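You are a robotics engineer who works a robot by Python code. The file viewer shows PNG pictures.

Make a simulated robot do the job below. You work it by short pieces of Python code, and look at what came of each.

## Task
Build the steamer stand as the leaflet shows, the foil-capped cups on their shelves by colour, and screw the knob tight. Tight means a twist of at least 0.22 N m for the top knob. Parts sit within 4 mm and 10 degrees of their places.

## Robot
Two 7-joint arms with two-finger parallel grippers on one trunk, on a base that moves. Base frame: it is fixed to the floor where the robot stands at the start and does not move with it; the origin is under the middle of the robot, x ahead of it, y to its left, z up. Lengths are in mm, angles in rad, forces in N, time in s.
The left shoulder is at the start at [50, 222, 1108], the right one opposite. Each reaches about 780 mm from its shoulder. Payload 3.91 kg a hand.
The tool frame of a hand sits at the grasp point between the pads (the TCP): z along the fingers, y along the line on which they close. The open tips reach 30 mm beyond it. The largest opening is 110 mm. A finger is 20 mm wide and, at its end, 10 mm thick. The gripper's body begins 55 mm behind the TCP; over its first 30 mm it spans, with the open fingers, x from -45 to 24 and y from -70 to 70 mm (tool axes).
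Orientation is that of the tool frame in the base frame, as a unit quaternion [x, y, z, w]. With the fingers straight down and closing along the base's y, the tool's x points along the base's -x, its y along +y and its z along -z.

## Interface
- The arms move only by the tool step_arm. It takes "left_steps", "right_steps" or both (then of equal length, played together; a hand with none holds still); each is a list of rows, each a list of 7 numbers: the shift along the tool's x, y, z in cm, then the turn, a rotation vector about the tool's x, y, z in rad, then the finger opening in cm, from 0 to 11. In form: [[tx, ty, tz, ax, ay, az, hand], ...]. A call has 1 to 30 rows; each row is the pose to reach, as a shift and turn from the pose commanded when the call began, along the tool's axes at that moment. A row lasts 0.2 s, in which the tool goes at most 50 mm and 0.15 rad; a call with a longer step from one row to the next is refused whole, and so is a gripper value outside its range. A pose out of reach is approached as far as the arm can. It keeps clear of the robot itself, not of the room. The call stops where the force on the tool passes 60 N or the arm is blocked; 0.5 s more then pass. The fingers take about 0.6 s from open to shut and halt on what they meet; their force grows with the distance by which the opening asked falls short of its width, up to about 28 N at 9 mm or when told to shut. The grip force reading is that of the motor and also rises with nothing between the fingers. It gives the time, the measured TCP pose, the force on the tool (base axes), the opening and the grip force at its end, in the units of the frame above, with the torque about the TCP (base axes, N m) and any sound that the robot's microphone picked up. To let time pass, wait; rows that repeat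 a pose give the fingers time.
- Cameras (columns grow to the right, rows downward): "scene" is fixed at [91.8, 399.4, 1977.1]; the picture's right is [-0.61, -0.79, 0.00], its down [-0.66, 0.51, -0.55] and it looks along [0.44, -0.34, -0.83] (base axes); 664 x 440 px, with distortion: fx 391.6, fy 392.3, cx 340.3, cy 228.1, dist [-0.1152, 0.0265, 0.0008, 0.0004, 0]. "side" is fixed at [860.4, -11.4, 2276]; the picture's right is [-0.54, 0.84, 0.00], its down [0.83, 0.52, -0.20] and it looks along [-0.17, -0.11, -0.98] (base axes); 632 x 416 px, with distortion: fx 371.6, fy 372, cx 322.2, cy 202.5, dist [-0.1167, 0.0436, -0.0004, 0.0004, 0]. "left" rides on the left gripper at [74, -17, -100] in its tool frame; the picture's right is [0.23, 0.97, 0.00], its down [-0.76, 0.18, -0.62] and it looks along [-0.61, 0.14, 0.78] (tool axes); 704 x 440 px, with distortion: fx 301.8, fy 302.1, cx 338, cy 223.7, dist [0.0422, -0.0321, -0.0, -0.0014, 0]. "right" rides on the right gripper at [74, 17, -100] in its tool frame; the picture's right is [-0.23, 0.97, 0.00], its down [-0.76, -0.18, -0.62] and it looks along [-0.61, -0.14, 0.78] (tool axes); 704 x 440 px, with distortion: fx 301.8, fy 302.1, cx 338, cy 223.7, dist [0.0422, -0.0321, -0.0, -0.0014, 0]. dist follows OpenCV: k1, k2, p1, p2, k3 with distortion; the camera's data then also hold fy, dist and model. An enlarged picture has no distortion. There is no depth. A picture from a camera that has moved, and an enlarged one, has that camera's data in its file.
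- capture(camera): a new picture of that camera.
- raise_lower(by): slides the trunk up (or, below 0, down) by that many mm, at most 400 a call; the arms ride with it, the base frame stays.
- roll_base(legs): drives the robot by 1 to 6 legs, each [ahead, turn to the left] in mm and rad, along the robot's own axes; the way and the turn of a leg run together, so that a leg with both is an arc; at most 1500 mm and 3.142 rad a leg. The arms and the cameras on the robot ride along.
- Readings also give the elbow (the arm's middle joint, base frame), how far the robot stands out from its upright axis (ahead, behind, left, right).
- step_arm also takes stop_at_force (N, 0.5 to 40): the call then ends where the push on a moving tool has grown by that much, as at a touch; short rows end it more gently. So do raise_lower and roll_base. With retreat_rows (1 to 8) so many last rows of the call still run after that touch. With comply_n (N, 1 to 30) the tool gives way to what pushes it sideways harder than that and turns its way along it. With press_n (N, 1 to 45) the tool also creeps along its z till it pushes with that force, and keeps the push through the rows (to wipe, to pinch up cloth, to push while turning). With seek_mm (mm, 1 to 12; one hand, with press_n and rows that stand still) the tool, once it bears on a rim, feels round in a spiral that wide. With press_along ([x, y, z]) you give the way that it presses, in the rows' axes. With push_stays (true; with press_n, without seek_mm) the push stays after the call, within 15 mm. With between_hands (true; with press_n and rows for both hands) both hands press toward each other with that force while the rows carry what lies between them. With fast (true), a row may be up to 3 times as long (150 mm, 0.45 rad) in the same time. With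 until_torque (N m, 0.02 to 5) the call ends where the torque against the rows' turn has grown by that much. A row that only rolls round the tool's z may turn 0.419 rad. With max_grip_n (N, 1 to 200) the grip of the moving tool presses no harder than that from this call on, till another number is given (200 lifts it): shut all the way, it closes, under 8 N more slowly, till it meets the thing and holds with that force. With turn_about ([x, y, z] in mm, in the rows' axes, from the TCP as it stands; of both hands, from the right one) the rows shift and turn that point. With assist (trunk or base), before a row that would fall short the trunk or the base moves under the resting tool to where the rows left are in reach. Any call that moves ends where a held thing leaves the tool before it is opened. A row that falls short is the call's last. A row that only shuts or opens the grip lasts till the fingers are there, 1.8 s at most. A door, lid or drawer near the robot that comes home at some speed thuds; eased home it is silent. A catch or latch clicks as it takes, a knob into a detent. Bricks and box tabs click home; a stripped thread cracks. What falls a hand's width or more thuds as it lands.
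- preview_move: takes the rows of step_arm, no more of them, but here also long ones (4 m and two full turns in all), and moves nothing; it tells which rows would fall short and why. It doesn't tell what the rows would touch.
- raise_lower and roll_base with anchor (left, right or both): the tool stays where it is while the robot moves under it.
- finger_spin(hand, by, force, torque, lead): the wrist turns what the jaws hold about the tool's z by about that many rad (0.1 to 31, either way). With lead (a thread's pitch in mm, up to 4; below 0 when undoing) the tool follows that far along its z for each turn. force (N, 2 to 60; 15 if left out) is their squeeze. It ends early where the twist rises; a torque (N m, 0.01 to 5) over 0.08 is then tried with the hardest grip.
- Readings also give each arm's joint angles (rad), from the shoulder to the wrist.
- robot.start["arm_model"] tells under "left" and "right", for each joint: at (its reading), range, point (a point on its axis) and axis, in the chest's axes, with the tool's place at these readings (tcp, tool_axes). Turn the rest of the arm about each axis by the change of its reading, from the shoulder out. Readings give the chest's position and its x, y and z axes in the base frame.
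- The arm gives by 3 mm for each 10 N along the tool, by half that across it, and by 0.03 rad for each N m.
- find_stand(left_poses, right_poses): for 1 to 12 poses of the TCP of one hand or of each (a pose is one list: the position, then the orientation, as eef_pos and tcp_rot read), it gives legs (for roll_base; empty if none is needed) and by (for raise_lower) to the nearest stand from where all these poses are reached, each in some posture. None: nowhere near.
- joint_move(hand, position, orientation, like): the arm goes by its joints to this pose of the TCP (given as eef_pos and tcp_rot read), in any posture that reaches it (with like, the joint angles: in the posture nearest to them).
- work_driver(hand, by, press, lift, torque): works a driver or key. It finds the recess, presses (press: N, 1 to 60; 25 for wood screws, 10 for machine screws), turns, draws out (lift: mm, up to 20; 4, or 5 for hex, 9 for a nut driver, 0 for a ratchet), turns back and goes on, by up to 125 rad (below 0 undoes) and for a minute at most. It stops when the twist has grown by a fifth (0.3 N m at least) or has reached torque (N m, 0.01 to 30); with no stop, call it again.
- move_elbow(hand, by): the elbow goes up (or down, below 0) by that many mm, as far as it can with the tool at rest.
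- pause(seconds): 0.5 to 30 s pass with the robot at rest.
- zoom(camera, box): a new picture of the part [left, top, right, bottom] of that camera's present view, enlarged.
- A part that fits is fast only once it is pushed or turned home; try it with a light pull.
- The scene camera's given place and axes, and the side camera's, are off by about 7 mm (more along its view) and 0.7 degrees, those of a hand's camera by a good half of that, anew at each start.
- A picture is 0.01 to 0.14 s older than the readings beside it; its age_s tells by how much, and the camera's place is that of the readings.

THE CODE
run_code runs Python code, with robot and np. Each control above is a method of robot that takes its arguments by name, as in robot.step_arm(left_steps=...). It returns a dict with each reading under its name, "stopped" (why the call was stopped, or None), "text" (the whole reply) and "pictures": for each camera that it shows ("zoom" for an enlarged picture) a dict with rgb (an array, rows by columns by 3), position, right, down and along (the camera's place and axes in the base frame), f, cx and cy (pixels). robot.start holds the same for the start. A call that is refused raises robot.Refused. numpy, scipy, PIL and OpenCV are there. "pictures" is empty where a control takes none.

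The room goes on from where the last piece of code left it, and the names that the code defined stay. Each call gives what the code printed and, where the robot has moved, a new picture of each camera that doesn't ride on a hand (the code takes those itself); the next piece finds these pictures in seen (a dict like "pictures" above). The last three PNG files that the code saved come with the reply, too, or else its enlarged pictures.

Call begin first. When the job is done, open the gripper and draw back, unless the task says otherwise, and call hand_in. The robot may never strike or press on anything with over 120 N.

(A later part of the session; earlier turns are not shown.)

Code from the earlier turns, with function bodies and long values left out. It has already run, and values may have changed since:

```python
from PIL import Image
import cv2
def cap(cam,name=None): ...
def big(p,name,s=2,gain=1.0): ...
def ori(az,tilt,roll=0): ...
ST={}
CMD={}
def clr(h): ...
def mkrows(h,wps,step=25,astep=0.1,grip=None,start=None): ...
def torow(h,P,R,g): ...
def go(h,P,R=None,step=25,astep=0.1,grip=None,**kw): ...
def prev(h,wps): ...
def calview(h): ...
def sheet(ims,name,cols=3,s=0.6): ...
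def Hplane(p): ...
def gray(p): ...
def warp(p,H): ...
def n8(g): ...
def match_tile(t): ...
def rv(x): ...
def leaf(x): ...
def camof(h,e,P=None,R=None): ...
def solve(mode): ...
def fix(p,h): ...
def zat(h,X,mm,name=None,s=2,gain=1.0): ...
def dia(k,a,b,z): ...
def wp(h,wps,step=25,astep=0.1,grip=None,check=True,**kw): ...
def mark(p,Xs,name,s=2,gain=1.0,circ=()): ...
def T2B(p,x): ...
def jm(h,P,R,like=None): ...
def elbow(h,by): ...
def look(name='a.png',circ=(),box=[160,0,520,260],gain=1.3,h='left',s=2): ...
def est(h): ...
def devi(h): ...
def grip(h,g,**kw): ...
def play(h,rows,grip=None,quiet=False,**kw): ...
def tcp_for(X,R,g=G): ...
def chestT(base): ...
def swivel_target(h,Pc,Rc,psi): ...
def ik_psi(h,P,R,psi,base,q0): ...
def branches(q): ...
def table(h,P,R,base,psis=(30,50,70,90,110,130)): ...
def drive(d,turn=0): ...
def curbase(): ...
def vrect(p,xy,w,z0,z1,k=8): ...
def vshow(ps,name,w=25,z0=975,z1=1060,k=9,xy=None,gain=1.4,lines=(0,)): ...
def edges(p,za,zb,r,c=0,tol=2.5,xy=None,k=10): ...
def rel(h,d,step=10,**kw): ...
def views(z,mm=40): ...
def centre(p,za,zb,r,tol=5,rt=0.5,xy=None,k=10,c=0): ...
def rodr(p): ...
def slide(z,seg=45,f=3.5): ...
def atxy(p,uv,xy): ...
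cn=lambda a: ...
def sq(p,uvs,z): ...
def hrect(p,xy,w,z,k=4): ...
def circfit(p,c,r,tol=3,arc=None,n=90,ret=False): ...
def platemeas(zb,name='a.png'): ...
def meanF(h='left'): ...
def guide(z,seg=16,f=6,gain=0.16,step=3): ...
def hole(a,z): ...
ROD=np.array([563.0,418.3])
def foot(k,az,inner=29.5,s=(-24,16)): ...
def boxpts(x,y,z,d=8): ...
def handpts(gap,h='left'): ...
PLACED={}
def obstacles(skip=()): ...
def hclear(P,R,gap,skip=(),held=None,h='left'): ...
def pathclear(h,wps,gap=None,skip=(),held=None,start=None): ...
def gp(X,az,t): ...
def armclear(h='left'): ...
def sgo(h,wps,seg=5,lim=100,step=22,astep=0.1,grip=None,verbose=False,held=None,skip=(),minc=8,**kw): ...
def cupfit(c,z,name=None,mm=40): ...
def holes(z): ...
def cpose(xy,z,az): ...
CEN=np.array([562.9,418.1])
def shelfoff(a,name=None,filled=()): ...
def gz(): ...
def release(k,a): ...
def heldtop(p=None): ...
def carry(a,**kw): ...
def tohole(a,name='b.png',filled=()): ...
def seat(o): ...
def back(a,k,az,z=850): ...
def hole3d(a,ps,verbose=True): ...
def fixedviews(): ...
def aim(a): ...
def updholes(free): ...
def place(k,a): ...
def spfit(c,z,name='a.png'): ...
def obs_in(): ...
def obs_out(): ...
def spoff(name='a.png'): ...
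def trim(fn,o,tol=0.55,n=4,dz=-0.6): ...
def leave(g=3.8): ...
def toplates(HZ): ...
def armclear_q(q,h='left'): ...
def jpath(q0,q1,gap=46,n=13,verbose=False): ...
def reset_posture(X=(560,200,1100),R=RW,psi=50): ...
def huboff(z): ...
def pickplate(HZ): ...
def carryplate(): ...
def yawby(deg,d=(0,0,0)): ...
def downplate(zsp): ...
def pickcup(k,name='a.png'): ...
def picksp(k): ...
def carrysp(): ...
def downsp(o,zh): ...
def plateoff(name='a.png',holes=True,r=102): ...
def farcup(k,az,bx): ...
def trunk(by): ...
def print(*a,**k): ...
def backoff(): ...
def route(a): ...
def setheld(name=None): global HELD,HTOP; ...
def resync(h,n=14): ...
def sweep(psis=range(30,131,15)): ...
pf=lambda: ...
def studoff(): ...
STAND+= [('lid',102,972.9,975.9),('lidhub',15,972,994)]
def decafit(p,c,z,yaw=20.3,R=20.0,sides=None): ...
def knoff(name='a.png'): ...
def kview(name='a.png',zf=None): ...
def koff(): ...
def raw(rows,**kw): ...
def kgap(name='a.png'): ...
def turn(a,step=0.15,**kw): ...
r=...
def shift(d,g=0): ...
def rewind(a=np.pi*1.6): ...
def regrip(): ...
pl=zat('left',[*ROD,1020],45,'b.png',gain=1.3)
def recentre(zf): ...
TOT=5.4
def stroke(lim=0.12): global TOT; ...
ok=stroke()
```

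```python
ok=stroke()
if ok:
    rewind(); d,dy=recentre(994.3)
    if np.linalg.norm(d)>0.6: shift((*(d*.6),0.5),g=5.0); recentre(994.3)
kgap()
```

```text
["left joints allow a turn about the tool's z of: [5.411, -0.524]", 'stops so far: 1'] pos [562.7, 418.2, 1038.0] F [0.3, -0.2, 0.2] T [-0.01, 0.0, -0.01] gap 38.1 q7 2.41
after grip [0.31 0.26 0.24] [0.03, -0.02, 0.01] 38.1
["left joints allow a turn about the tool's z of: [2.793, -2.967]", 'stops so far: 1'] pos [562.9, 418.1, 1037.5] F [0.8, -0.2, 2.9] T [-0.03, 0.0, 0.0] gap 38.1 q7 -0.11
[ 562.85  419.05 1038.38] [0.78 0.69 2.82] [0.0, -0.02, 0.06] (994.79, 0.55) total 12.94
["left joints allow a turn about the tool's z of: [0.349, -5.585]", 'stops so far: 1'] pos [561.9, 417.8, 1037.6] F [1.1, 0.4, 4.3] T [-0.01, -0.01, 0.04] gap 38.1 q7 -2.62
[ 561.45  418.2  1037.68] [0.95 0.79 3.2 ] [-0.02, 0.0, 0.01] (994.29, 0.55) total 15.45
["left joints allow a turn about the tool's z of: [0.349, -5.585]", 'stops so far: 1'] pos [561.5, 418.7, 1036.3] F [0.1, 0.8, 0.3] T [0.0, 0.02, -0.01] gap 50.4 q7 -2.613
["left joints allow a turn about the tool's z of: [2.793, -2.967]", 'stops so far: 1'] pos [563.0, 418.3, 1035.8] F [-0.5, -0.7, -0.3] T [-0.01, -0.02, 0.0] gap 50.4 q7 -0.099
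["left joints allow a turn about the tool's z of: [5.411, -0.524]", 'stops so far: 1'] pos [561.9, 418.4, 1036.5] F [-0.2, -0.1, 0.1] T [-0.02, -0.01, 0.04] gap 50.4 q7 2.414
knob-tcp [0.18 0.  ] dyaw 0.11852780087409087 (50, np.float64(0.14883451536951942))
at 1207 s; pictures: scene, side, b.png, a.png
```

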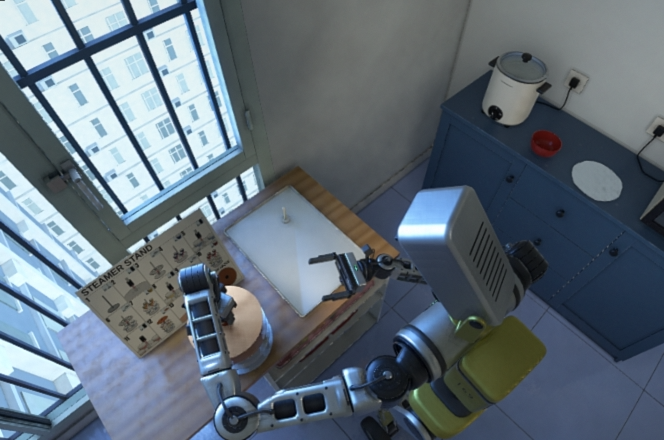

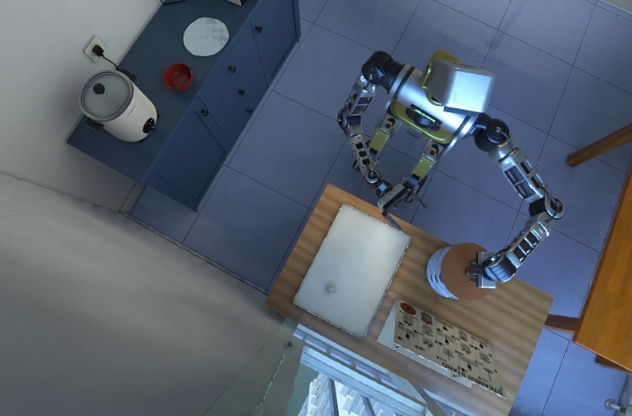

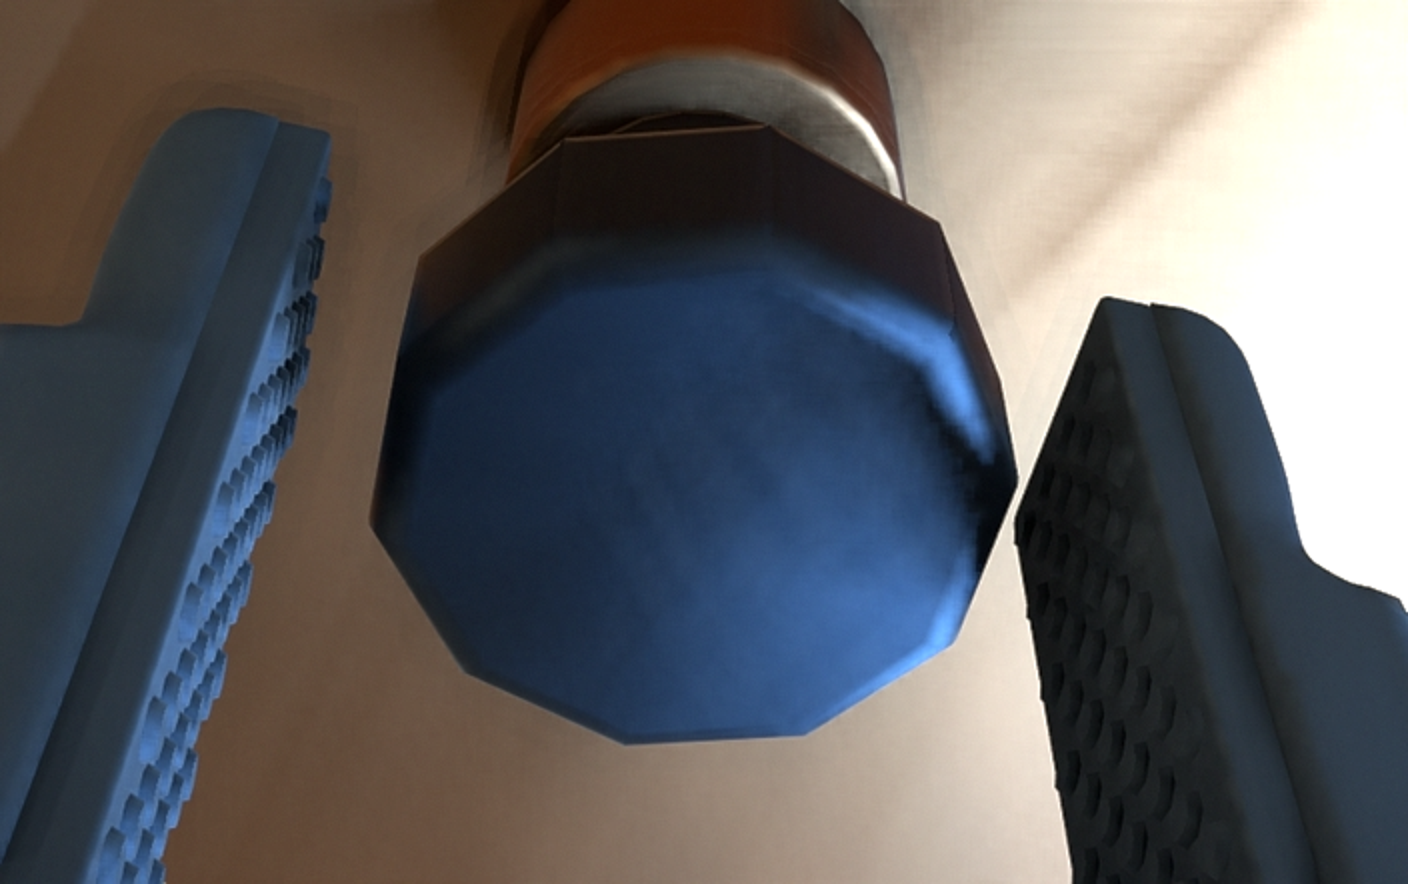

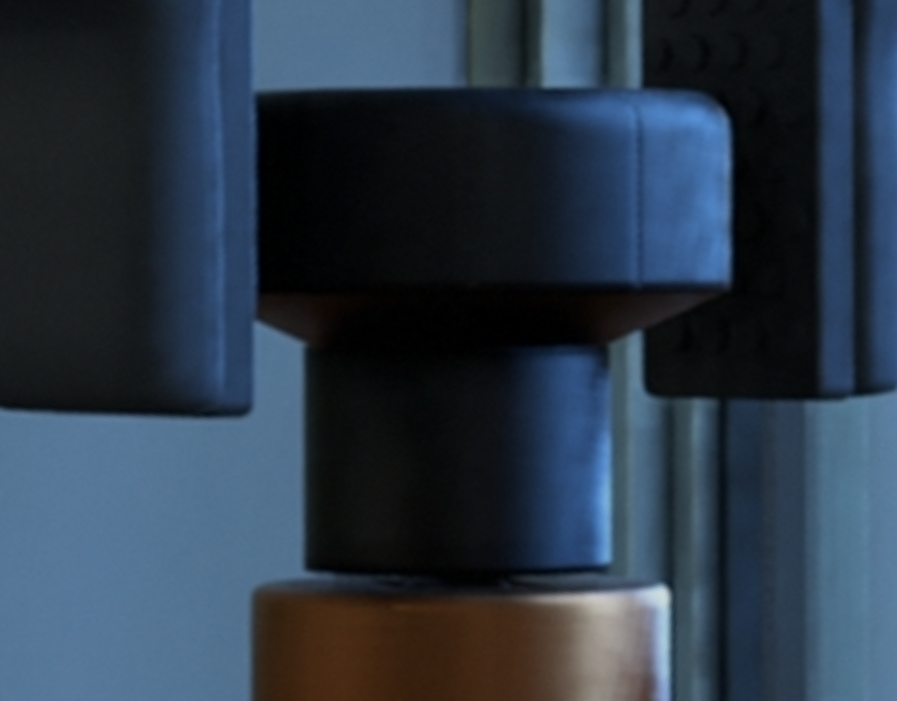

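```python
def cupsyaw(name=None):
    p=zat('right',[*ROD,950],125); im,e=vrect(p,ROD,115,900,1035,5)
    if name: Image.fromarray(im).save(name)
    out=[]
    for k in ('R1','R3'):
        a=centre(p,936,939,25.3,tol=9,rt=0.8,xy=PLACED[k][:2]); out.append(a[:2])
    return out
print(cupsyaw())
regrip()
for k in range(3):
    q0=ST['left_joint angles'][6]; r=turn(np.pi*1.6/3,step=0.06,press_n=3,until_torque=0.12); TOT+=q0-ST['left_joint angles'][6]
    print(est('left')[0],meanF(),ST['left_wrist_torque'],kgap(),'total',round(TOT,2),cupsyaw('b.png'))
    if r['stopped']: break
```

```text
[(0.85, 52.2), (1.8, 52.2)]
["left joints allow a turn about the tool's z of: [5.411, -0.524]", 'stops so far: 1'] pos [561.9, 418.4, 1036.4] F [0.0, -0.6, -1.0] T [-0.01, 0.03, -0.02] gap 38.5 q7 2.416
after grip [-0.44  0.03  0.51] [0.01, -0.01, 0.01] 38.5
["left joints allow a turn about the tool's z of: [3.665, -2.269]", 'stops so far: 1'] pos [561.4, 418.7, 1036.1] F [-1.0, 2.0, 2.3] T [0.0, -0.02, 0.06] gap 38.5 q7 0.737
[ 562.27  418.54 1036.93] [-1.78  1.83  3.01] [-0.02, -0.02, 0.07] (993.86, 0.9) total 17.13 [(0.8, 52.2), (1.8, 52.2)]
["left joints allow a turn about the tool's z of: [1.92, -3.84]", 'stops so far: 1'] pos [563.1, 418.6, 1034.7] F [-1.3, 2.6, 3.2] T [0.02, -0.01, 0.01] gap 38.5 q7 -0.944
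[ 562.66  418.83 1034.99] [-1.33  2.01  3.73] [0.03, -0.02, 0.03] (1006.29, 0.95) total 18.81 [(0.85, 52.2), (1.8, 52.2)]
["left joints allow a turn about the tool's z of: [0.349, -5.585]", 'stops so far: 1'] pos [563.4, 418.2, 1034.4] F [1.4, 3.5, 3.0] T [-0.02, 0.04, 0.04] gap 38.5 q7 -2.615
[ 562.83  418.15 1035.07] [0.09 3.2  2.68] [-0.01, -0.04, 0.02] (1006.71, 1.05) total 20.48 [(0.9, 52.2), (1.8, 52.2)]
at 1228 s; pictures: scene, side, a.png, b.png
```

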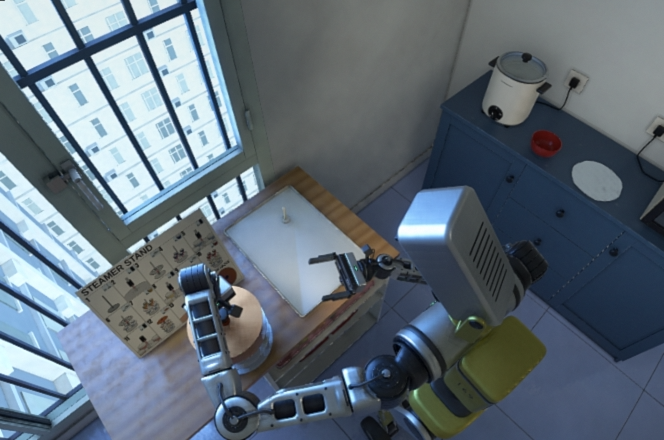

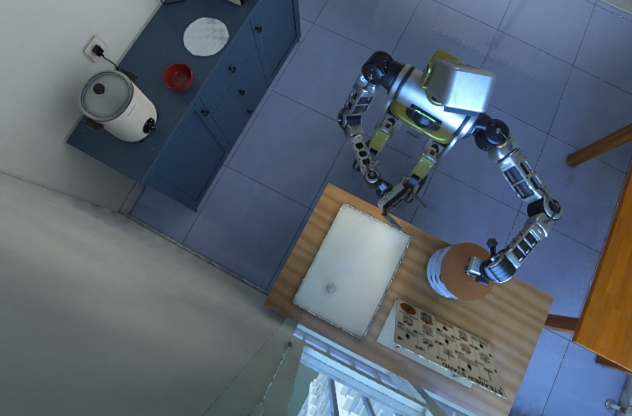

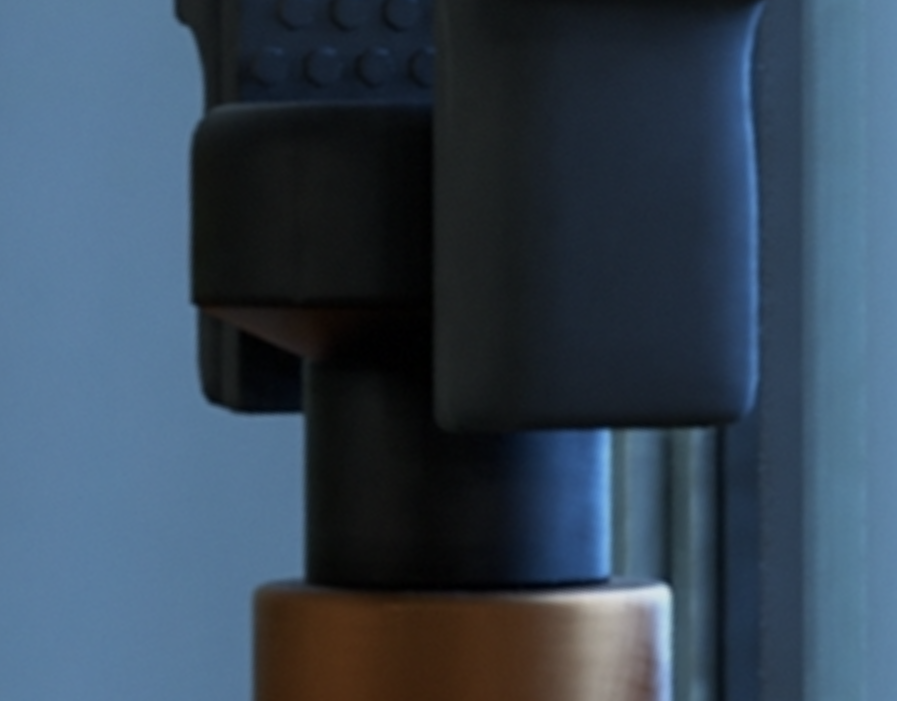

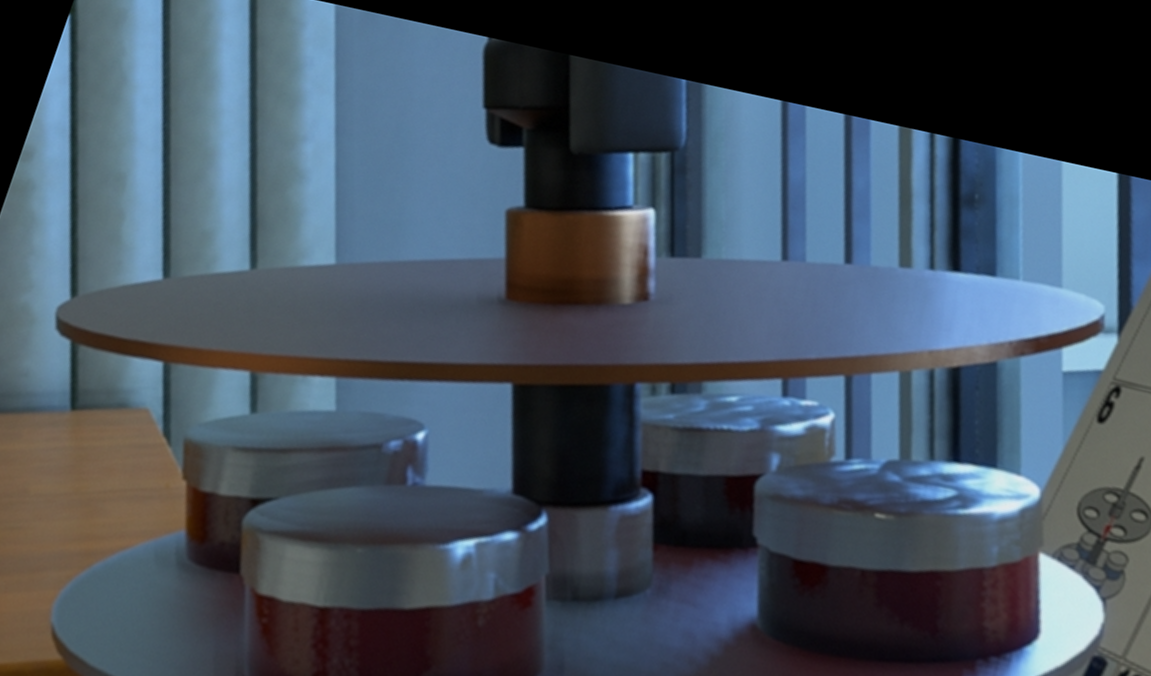

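```python
rewind(); d,dy=recentre(993.3)
if np.linalg.norm(d)>0.5: shift((*(d*.6),0.5),g=5.0); recentre(993.3)
regrip()
for k in range(4):
    q0=ST['left_joint angles'][6]; r=turn(1.2,step=0.04,press_n=3,until_torque=0.12); TOT+=q0-ST['left_joint angles'][6]
    print(est('left')[0],meanF(),ST['left_wrist_torque'],kgap(),'total',round(TOT,2),cupsyaw('b.png'))
    if r['stopped'] or ST['left_wrist_torque'][2]>0.12: break
```

```text
["left joints allow a turn about the tool's z of: [0.349, -5.585]", 'stops so far: 1'] pos [563.4, 418.2, 1034.4] F [-0.9, -0.1, 0.2] T [-0.01, -0.02, -0.01] gap 50.1 q7 -2.616
["left joints allow a turn about the tool's z of: [2.793, -3.142]", 'stops so far: 1'] pos [562.7, 417.3, 1034.9] F [-1.1, -0.5, 0.3] T [-0.01, 0.0, 0.01] gap 50.1 q7 -0.105
["left joints allow a turn about the tool's z of: [5.411, -0.524]", 'stops so far: 1'] pos [562.7, 419.1, 1033.4] F [0.5, -0.3, 0.2] T [-0.01, 0.01, 0.01] gap 50.1 q7 2.41
knob-tcp [-0.09  0.39] dyaw -0.42810097643013023 (50, np.float64(0.12452582032288109))
["left joints allow a turn about the tool's z of: [5.411, -0.524]", 'stops so far: 1'] pos [562.8, 419.1, 1033.4] F [-0.1, -0.7, 0.0] T [-0.02, -0.04, 0.01] gap 38.0 q7 2.41
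after grip [-0.33  0.   -0.31] [0.0, -0.02, 0.02] 38.0
["left joints allow a turn about the tool's z of: [4.189, -1.745]", 'stops so far: 1'] pos [562.3, 419.2, 1033.2] F [0.7, 0.3, 3.7] T [-0.01, 0.01, 0.03] gap 38.0 q7 1.211
[ 561.97  417.9  1033.48] [0.05 0.15 2.53] [0.02, 0.0, 0.05] (1006.79, 0.95) total 21.68 [(-0.05, 52.2), (1.3, 52.2)]
["left joints allow a turn about the tool's z of: [2.967, -2.967]", 'stops so far: 1'] pos [562.4, 419.6, 1032.9] F [-1.4, 1.5, 3.3] T [-0.02, -0.01, 0.11] gap 38.0 q7 0.007
[ 562.05  419.06 1033.57] [-1.39  1.76  3.09] [-0.02, 0.06, 0.04] (1002.36, 0.75) total 22.88 [(-1.5, 52.2), (-0.4, 51.0)]
["left joints allow a turn about the tool's z of: [1.745, -4.189]", 'stops so far: 1'] pos [562.0, 419.5, 1033.1] F [-0.8, 1.5, 3.2] T [0.12, 0.21, 0.11] gap 38.0 q7 -1.187
[ 562.26  420.08 1033.79] [-0.06  1.12  3.23] [0.05, 0.15, 0.11] (1006.79, 0.75) total 24.07 [(-2.0, 52.2), (-1.6, 49.0)]
["left joints allow a turn about the tool's z of: [0.524, -5.411]", 'stops so far: 1'] pos [562.3, 419.2, 1032.9] F [1.7, 2.7, 3.2] T [0.01, 0.0, 0.2] gap 38.0 q7 -2.381
[ 562.57  418.12 1032.91] [2.17 2.2  3.15] [0.0, -0.03, 0.15] (1006.5, 0.95) total 25.27 [(-1.8, 52.2), (-0.45, 50.9)]
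at 1264 s; pictures: scene, side, a.png, b.png
```

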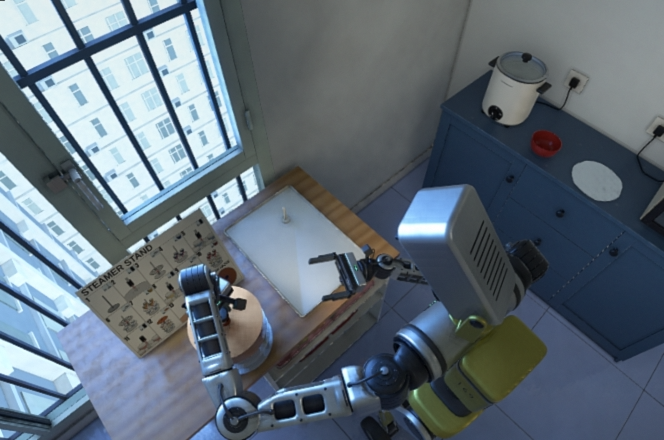

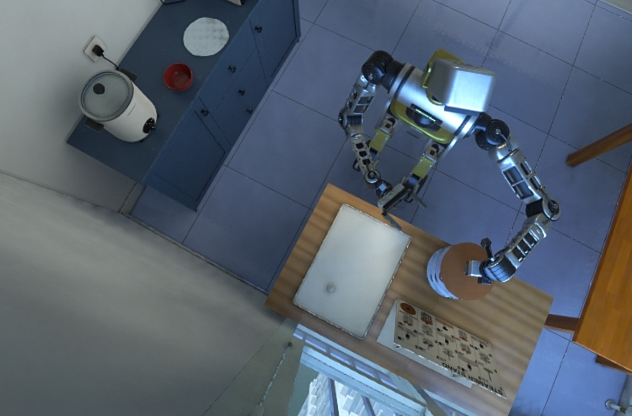

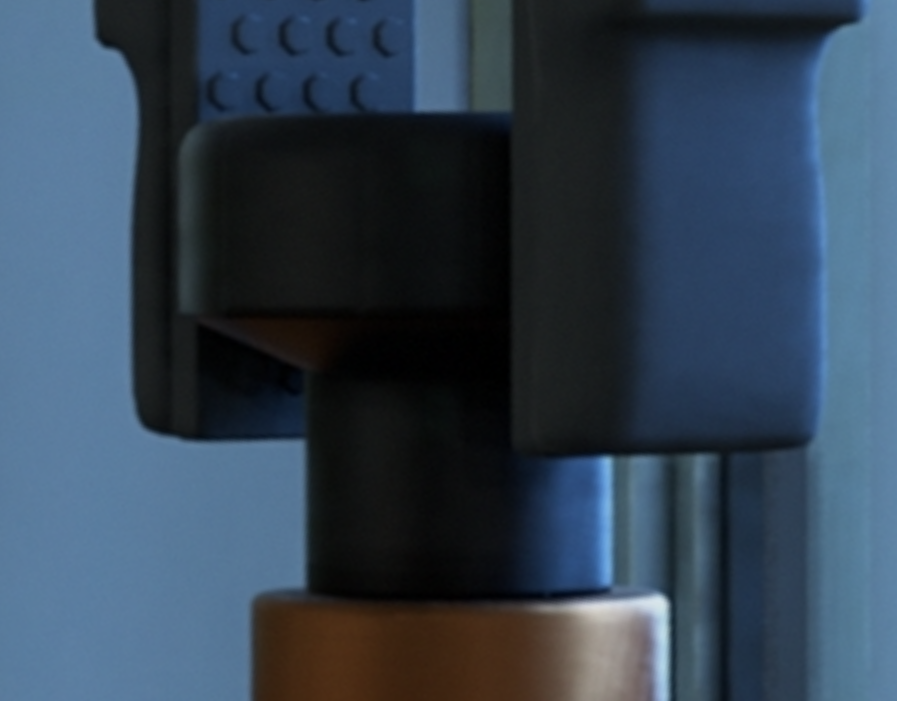

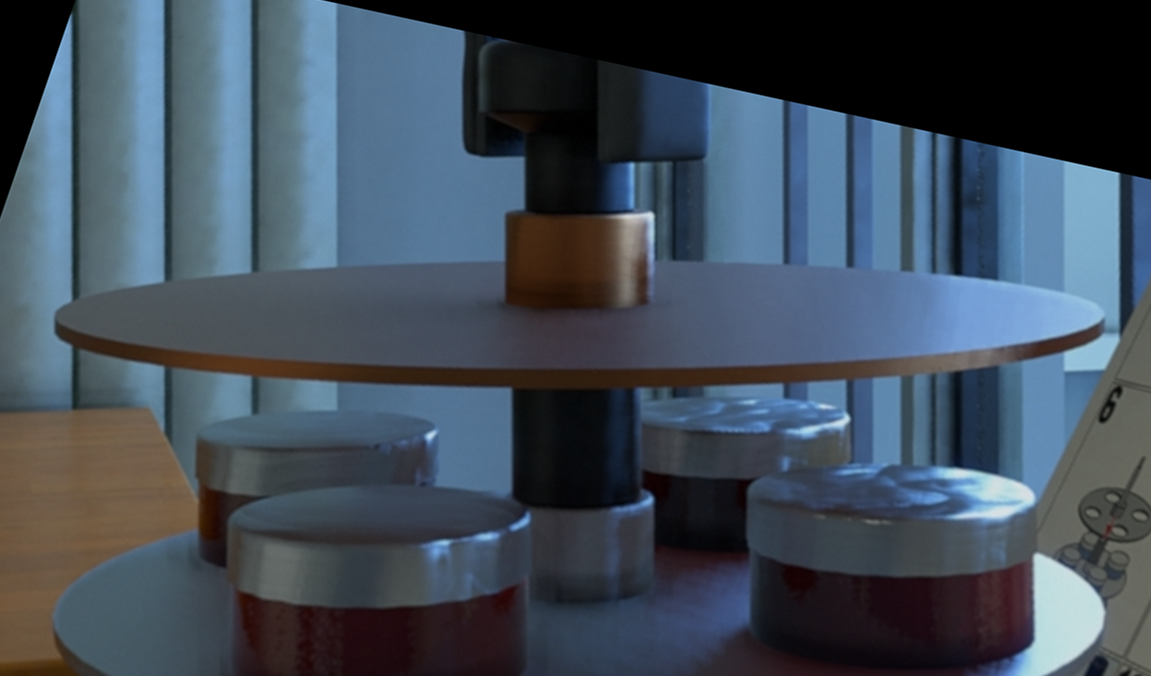

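```python
raw([[0,0,0,0,0,0,5.0]]); meanF()
p=fix(cap('right'),'right'); big(p,'a.png',2,1.2); print(p['position'])
p=zat('side',[*ROD,870],140,'b.png')
p=zat('scene',[*ROD,870],170,'c.png')
```

```text
["left joints allow a turn about the tool's z of: [0.524, -5.411]", 'stops so far: 1'] pos [562.2, 419.2, 1032.8] F [0.3, 0.7, -0.7] T [0.03, -0.01, 0.02] gap 50.0 q7 -2.384
[ 485.41    9.51 1015.96]
at 1265 s; pictures: scene, side, a.png, b.png, c.png
```

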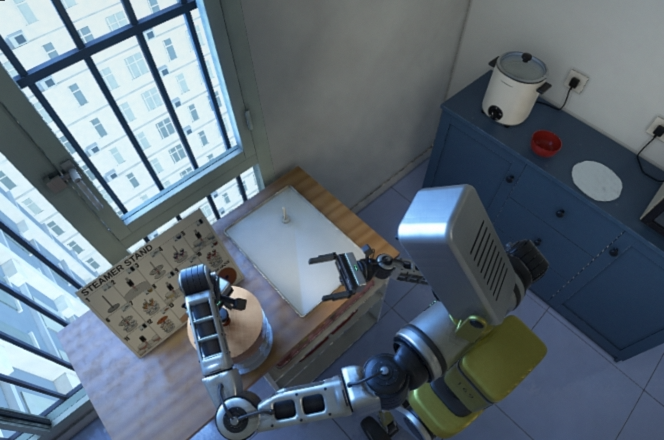

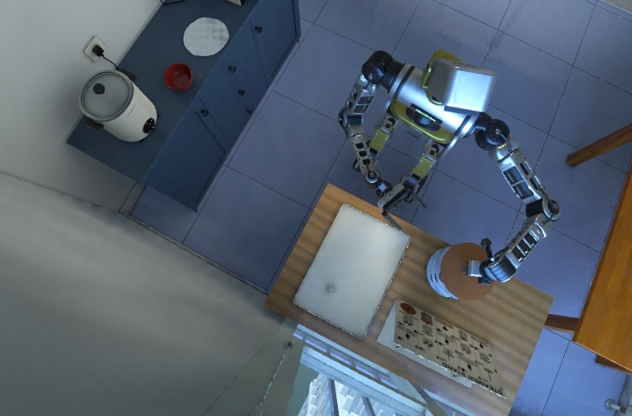

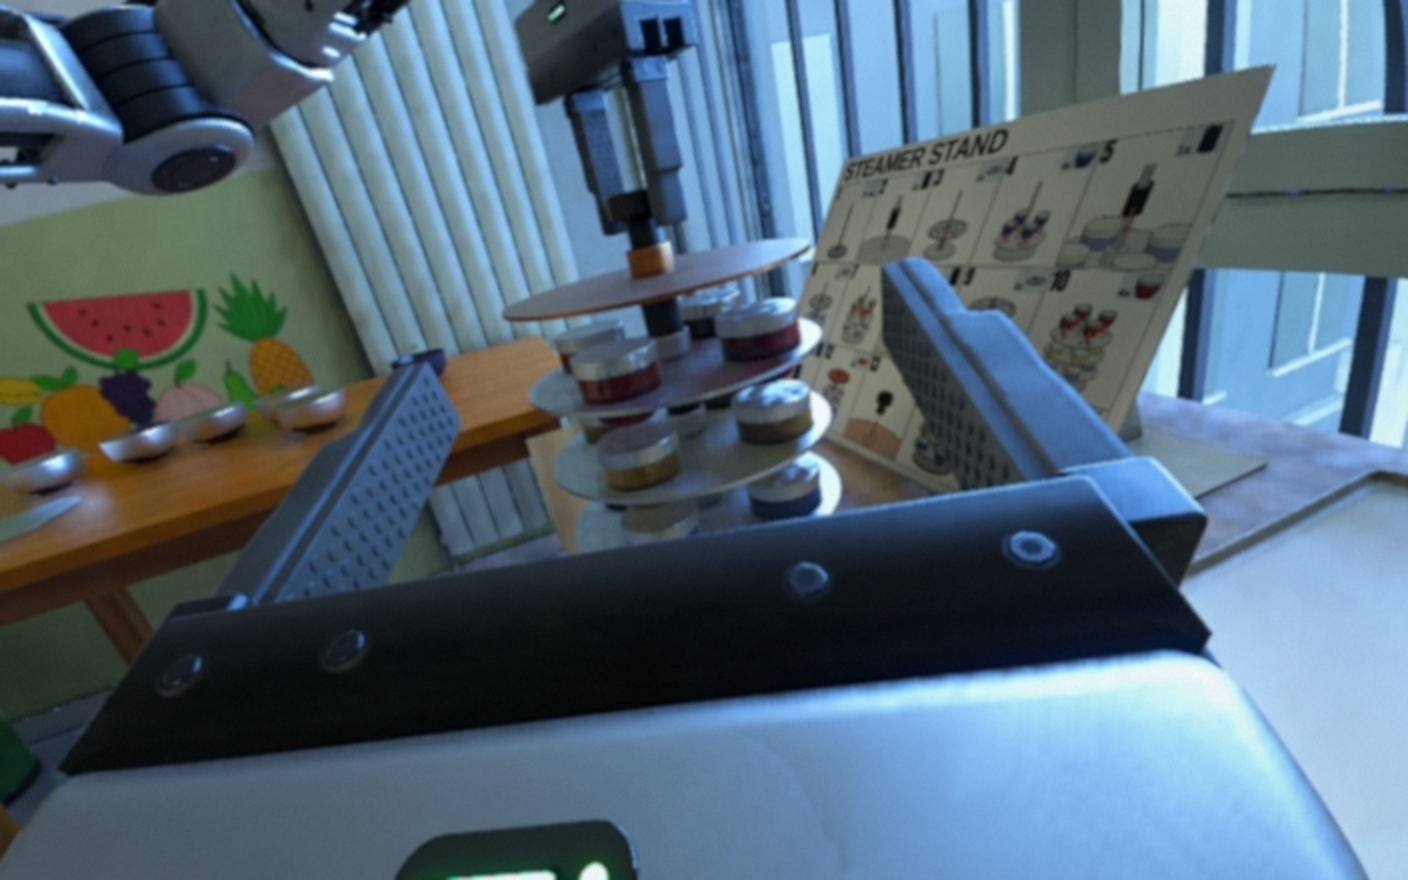

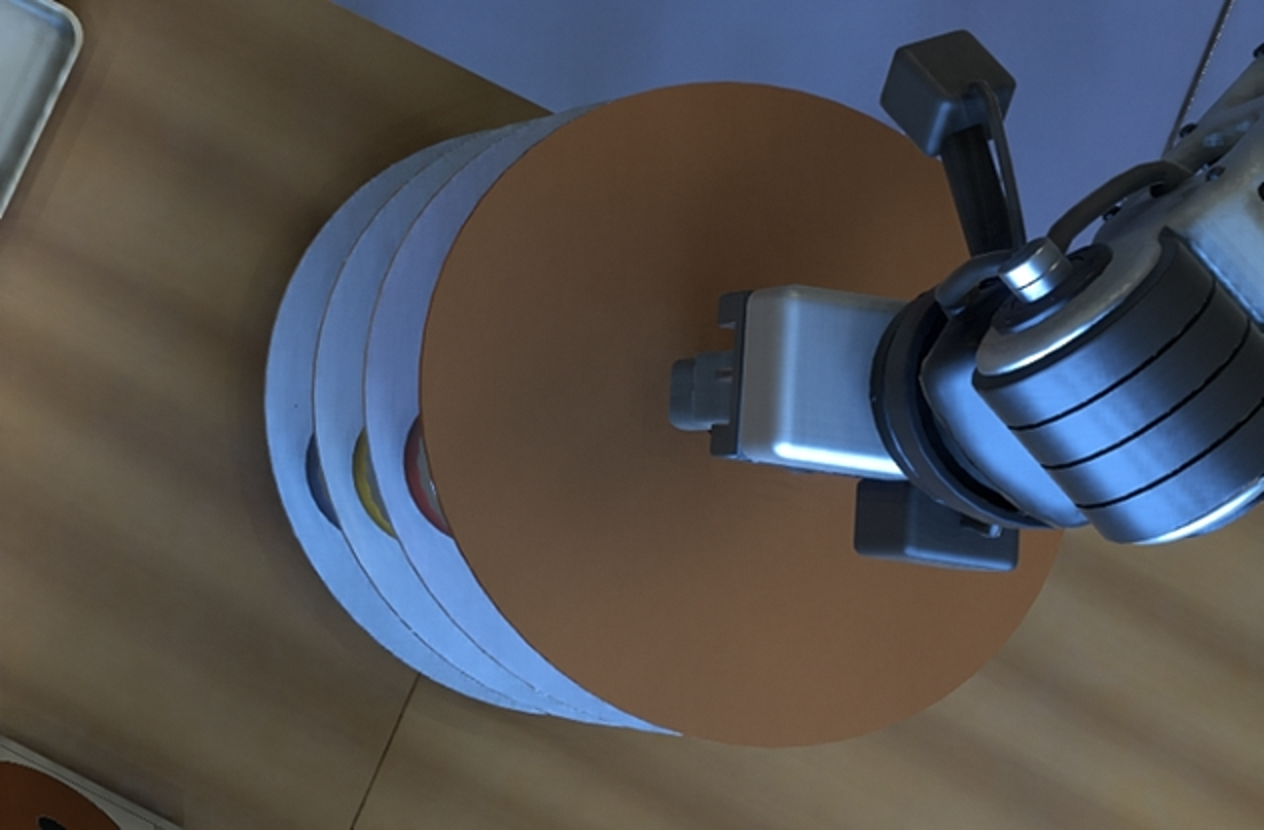

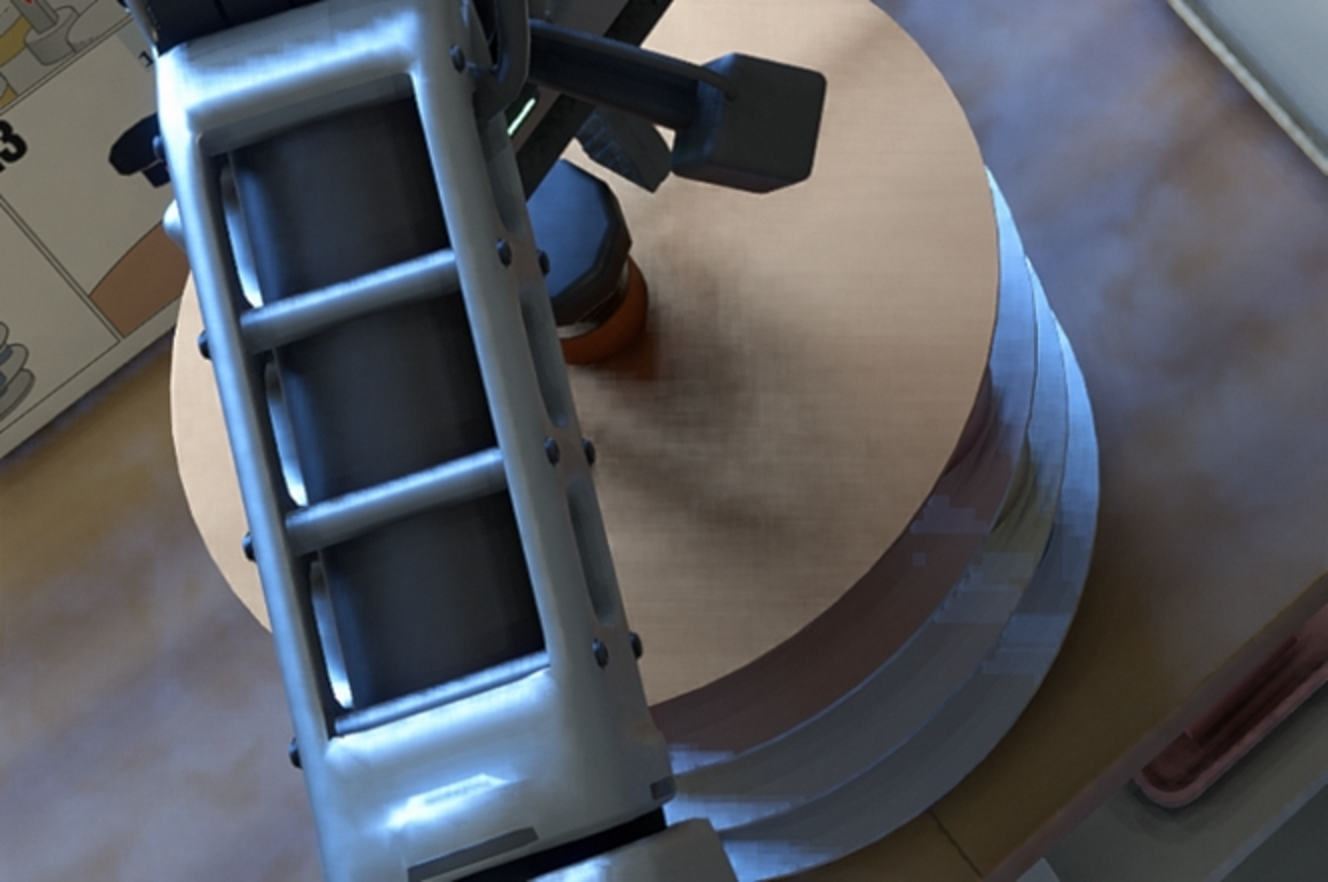

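```python
def tiers(name='a.png',keys=(('R1','R3'),('Y1','Y3'),('B1','B4'))):
    rows=[]; res={}
    for ks in keys:
        ims=[]
        for k in ks:
            c=PLACED[k]; p=zat('right',c+[0,0,14],40); a=centre(p,c[2]+17.5,c[2]+21,25.8,tol=6,rt=0.5,xy=c[:2])
            im,e=vrect(p,c[:2],36,c[2]-8,c[2]+36,7); im=np.clip(im*1.3,0,255).astype('uint8').copy()
            for s in(-1,1): cv2.line(im,(int((36+a[0]+s*a[1]/2)*7),int(7*12)),(int((36+a[0]+s*a[1]/2)*7),int(7*22)),(0,255,0),1)
            ims.append(im); r_=c[:2]-CEN; lever=np.array([-r_[1],r_[0]])@a[2]
            ang0=(np.degrees(np.arctan2(r_[1],r_[0]))-45)%90
            res[k]=(a[0],a[1],round(lever,1),round(ang0,1))
        rows.append(np.hstack(ims))
    Image.fromarray(np.vstack(rows)).save(name); print(res,'hub',kgap(None)[1]); return res
tiers()
```

```text
{'R1': (-1.8, 52.2, np.float64(54.7), np.float64(5.4)), 'R3': (0.5, 52.6, np.float64(23.8), np.float64(4.6)), 'Y1': (-0.7, 52.2, np.float64(54.5), np.float64(4.7)), 'Y3': (1.0, 52.6, np.float64(23.2), np.float64(5.1)), 'B1': (-4.4, 50.6, np.float64(54.8), np.float64(5.3)), 'B4': (-0.35, 52.5, np.float64(23.6), np.float64(4.8))} hub 0.75
at 1265 s; pictures: a.png
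```

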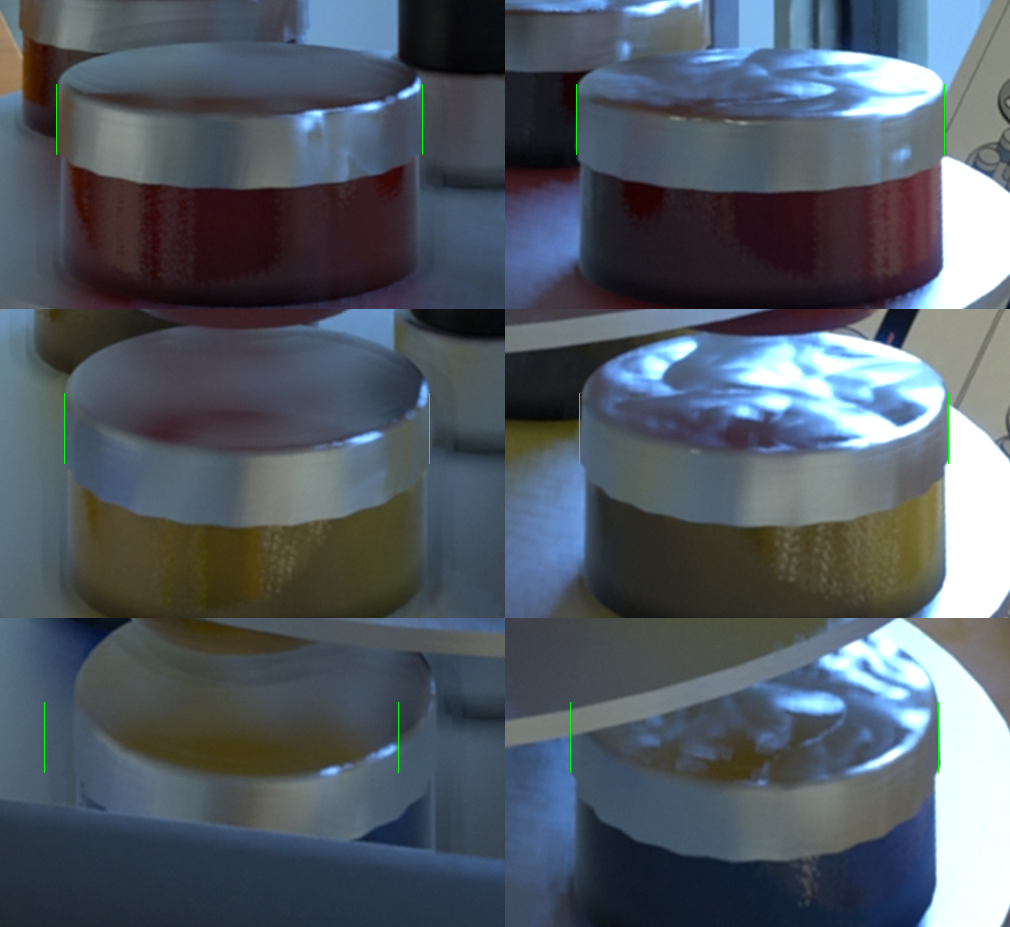

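```python
print(ST["right joints allow a turn about the tool's z of"],CMD['right'])
PHI=np.radians(272); ur=np.array([np.cos(PHI),np.sin(PHI)])
for az in (92,80,70):
  for roll in (90,-90):
    Rr=ori(az,90,roll); Pt=np.r_[ROD+ur*92,916.8]-Rr[:,2]*20
    w=[(Pt-Rr[:,2]*110,Rr),(Pt,Rr)]
    print(az,roll,Rr[:,0],Pt,prev('right',w)[:200]); print('   ',pathclear('right',w,22,skip=('shelf3',)),pathclear('right',w[:1],110))
```

```text
[6.283, -1.571] (array([500., 130., 975.]), array([[-0.09,  0.95,  0.3 ],
       [-0.26, -0.31,  0.91],
       [ 0.96,  0.  ,  0.28]]))
92 90 [1.   0.03 0.  ] [566.91 306.37 916.8 ] right hand would fall short: row 2 (row 2: the arm would meet the robot's body; short by 16.0 mm and 0.0 rad; the last pose is in reach with the trunk moved by -150.0 mm; with assist the robot looks f
    ((21.1, 'finger', 'R1'), array([567., 306., 917.])) ((90.0, 'finger', 'shelf2'), array([571., 196., 917.]))
92 -90 [-1.   -0.03  0.  ] [566.91 306.37 916.8 ] right hand would fall short: row 1, 2 (row 1: joint 7 at its end (1 is at the shoulder); short by 4.0 mm and 0.052 rad; the last pose is in reach with the trunk moved by -150.0 mm; with assist the rob
    ((21.1, 'finger', 'R1'), array([567., 306., 917.])) ((90.0, 'finger', 'shelf2'), array([571., 196., 917.]))
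80 90 [ 0.98 -0.17  0.  ] [562.74 306.66 916.8 ] every row is in reach
    ((21.6, 'finger', 'R1'), array([563., 307., 917.])) ((88.2, 'finger', 'shelf2'), array([544., 198., 917.]))
80 -90 [-0.98  0.17  0.  ] [562.74 306.66 916.8 ] right hand would fall short: row 2 (row 2: joint 7 at its end (1 is at the shoulder); short by 41.0 mm and 0.0 rad; another posture of the arm reaches the last pose; with assist the robot looks for a 
    ((21.6, 'finger', 'R1'), array([563., 307., 917.])) ((88.2, 'finger', 'shelf2'), array([544., 198., 917.]))
70 90 [ 0.94 -0.34  0.  ] [559.37 307.56 916.8 ] every row is in reach
    ((22.6, 'finger', 'R1'), array([559., 308., 917.])) ((84.9, 'finger', 'shelf2'), array([522., 204., 917.]))
70 -90 [-0.94  0.34  0.  ] [559.37 307.56 916.8 ] every row is in reach
    ((22.6, 'finger', 'R1'), array([559., 308., 917.])) ((84.9, 'finger', 'shelf2'), array([522., 204., 917.]))
at 1265 s; pictures: scene, side
```

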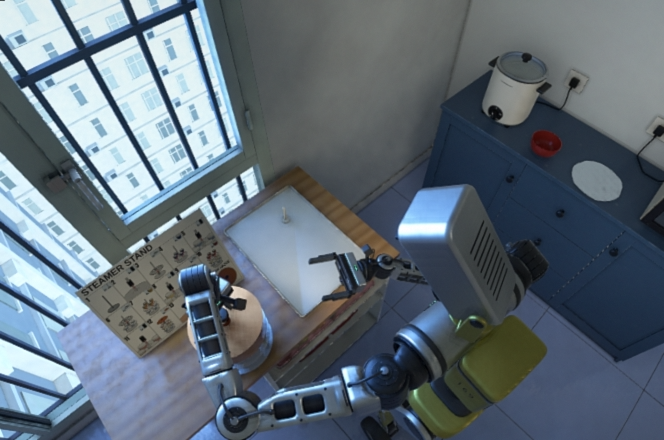

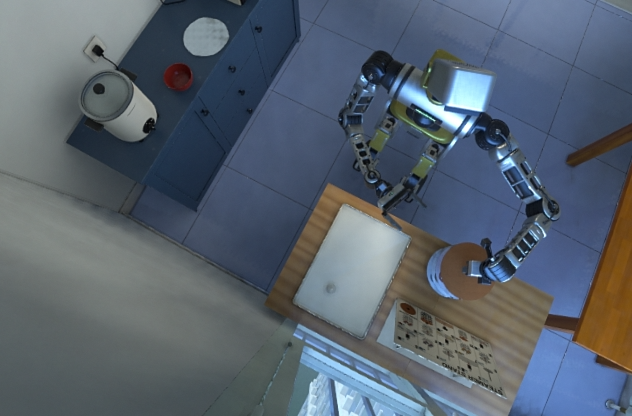

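```python
shift((0,0,22),g=5.0); shift((0,0,22),g=5.0); rewind(); meanF()
P,R=est('left'); print(P,R[:,2])
STAND.append(('knob',20,993,1027))
Rr=ori(68,90,90); Pt=np.r_[ROD+ur*92,916.8]-Rr[:,2]*20
print(prev('right',[(Pt-Rr[:,2]*110,Rr),(Pt,Rr),(Pt+[6,0,0],ori(72,90,90))]))
ok=sgo('right',[(Pt-Rr[:,2]*110,Rr)],lim=60,grip=3.0); print(ok)
if ok: ok=sgo('right',[(Pt-Rr[:,2]*45,Rr)],lim=60,step=10); meanF()
print(est('right'), est('left')[0])
p=fix(cap('right'),'right'); big(p,'a.png',2,1.2)
```

```text
["left joints allow a turn about the tool's z of: [0.524, -5.411]", 'stops so far: 1'] pos [560.6, 416.7, 1054.5] F [0.6, -0.7, 0.0] T [0.0, -0.01, -0.01] gap 50.0 q7 -2.393
["left joints allow a turn about the tool's z of: [0.524, -5.411]", 'stops so far: 1'] pos [562.2, 418.0, 1076.6] F [-0.6, 0.9, -1.1] T [-0.02, 0.0, 0.0] gap 50.0 q7 -2.398
["left joints allow a turn about the tool's z of: [0.524, -5.411]", 'stops so far: 1'] pos [562.2, 417.9, 1076.6] F [0.0, 0.1, -0.2] T [0.01, 0.0, -0.04] gap 50.0 q7 -2.398
["left joints allow a turn about the tool's z of: [2.967, -2.793]", 'stops so far: 1'] pos [562.2, 417.8, 1075.5] F [0.6, 0.4, -0.3] T [0.01, -0.04, -0.01] gap 50.0 q7 0.119
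["left joints allow a turn about the tool's z of: [5.585, -0.349]", 'stops so far: 1'] pos [561.9, 417.4, 1075.9] F [-0.4, -0.2, 0.0] T [0.02, -0.02, 0.01] gap 50.0 q7 2.639
[ 562.29  417.31 1076.59] [ 0.  0. -1.]
every row is in reach
right at [517.51 205.82 916.8 ] dev [-0.81 -1.22  0.2 ] [-3. -1. -2.] F [-0.2, 0.1, -0.2] gap 29.6 elb [347.4, -242.6, 921.9] clr [696, 408, 220] q [ 0.66  0.13 -1.32  1.55 -0.42 -0.09 -0.49]
  hand clr (85.1, 'finger', 'shelf3') arm clr (169, 'table')
True
right at [541.86 266.09 916.8 ] dev [-1.46 -1.09 -1.1 ] [-3. -2. -0.] F [0.7, -0.2, -0.8] gap 29.6 elb [353.2, -173.5, 930.2] clr [629, 342, 155] q [ 0.69 -0.1  -1.28  1.25 -0.44 -0.02 -0.51]
  hand clr (23.8, 'finger', 'shelf3') arm clr (166, 'table')
(array([540.53, 264.66, 916.17]), array([[ 0.93,  0.  ,  0.38],
       [-0.38, -0.  ,  0.93],
       [ 0.  , -1.  , -0.  ]])) [ 562.33  417.18 1076.59]
at 1280 s; pictures: scene, side, a.png
```

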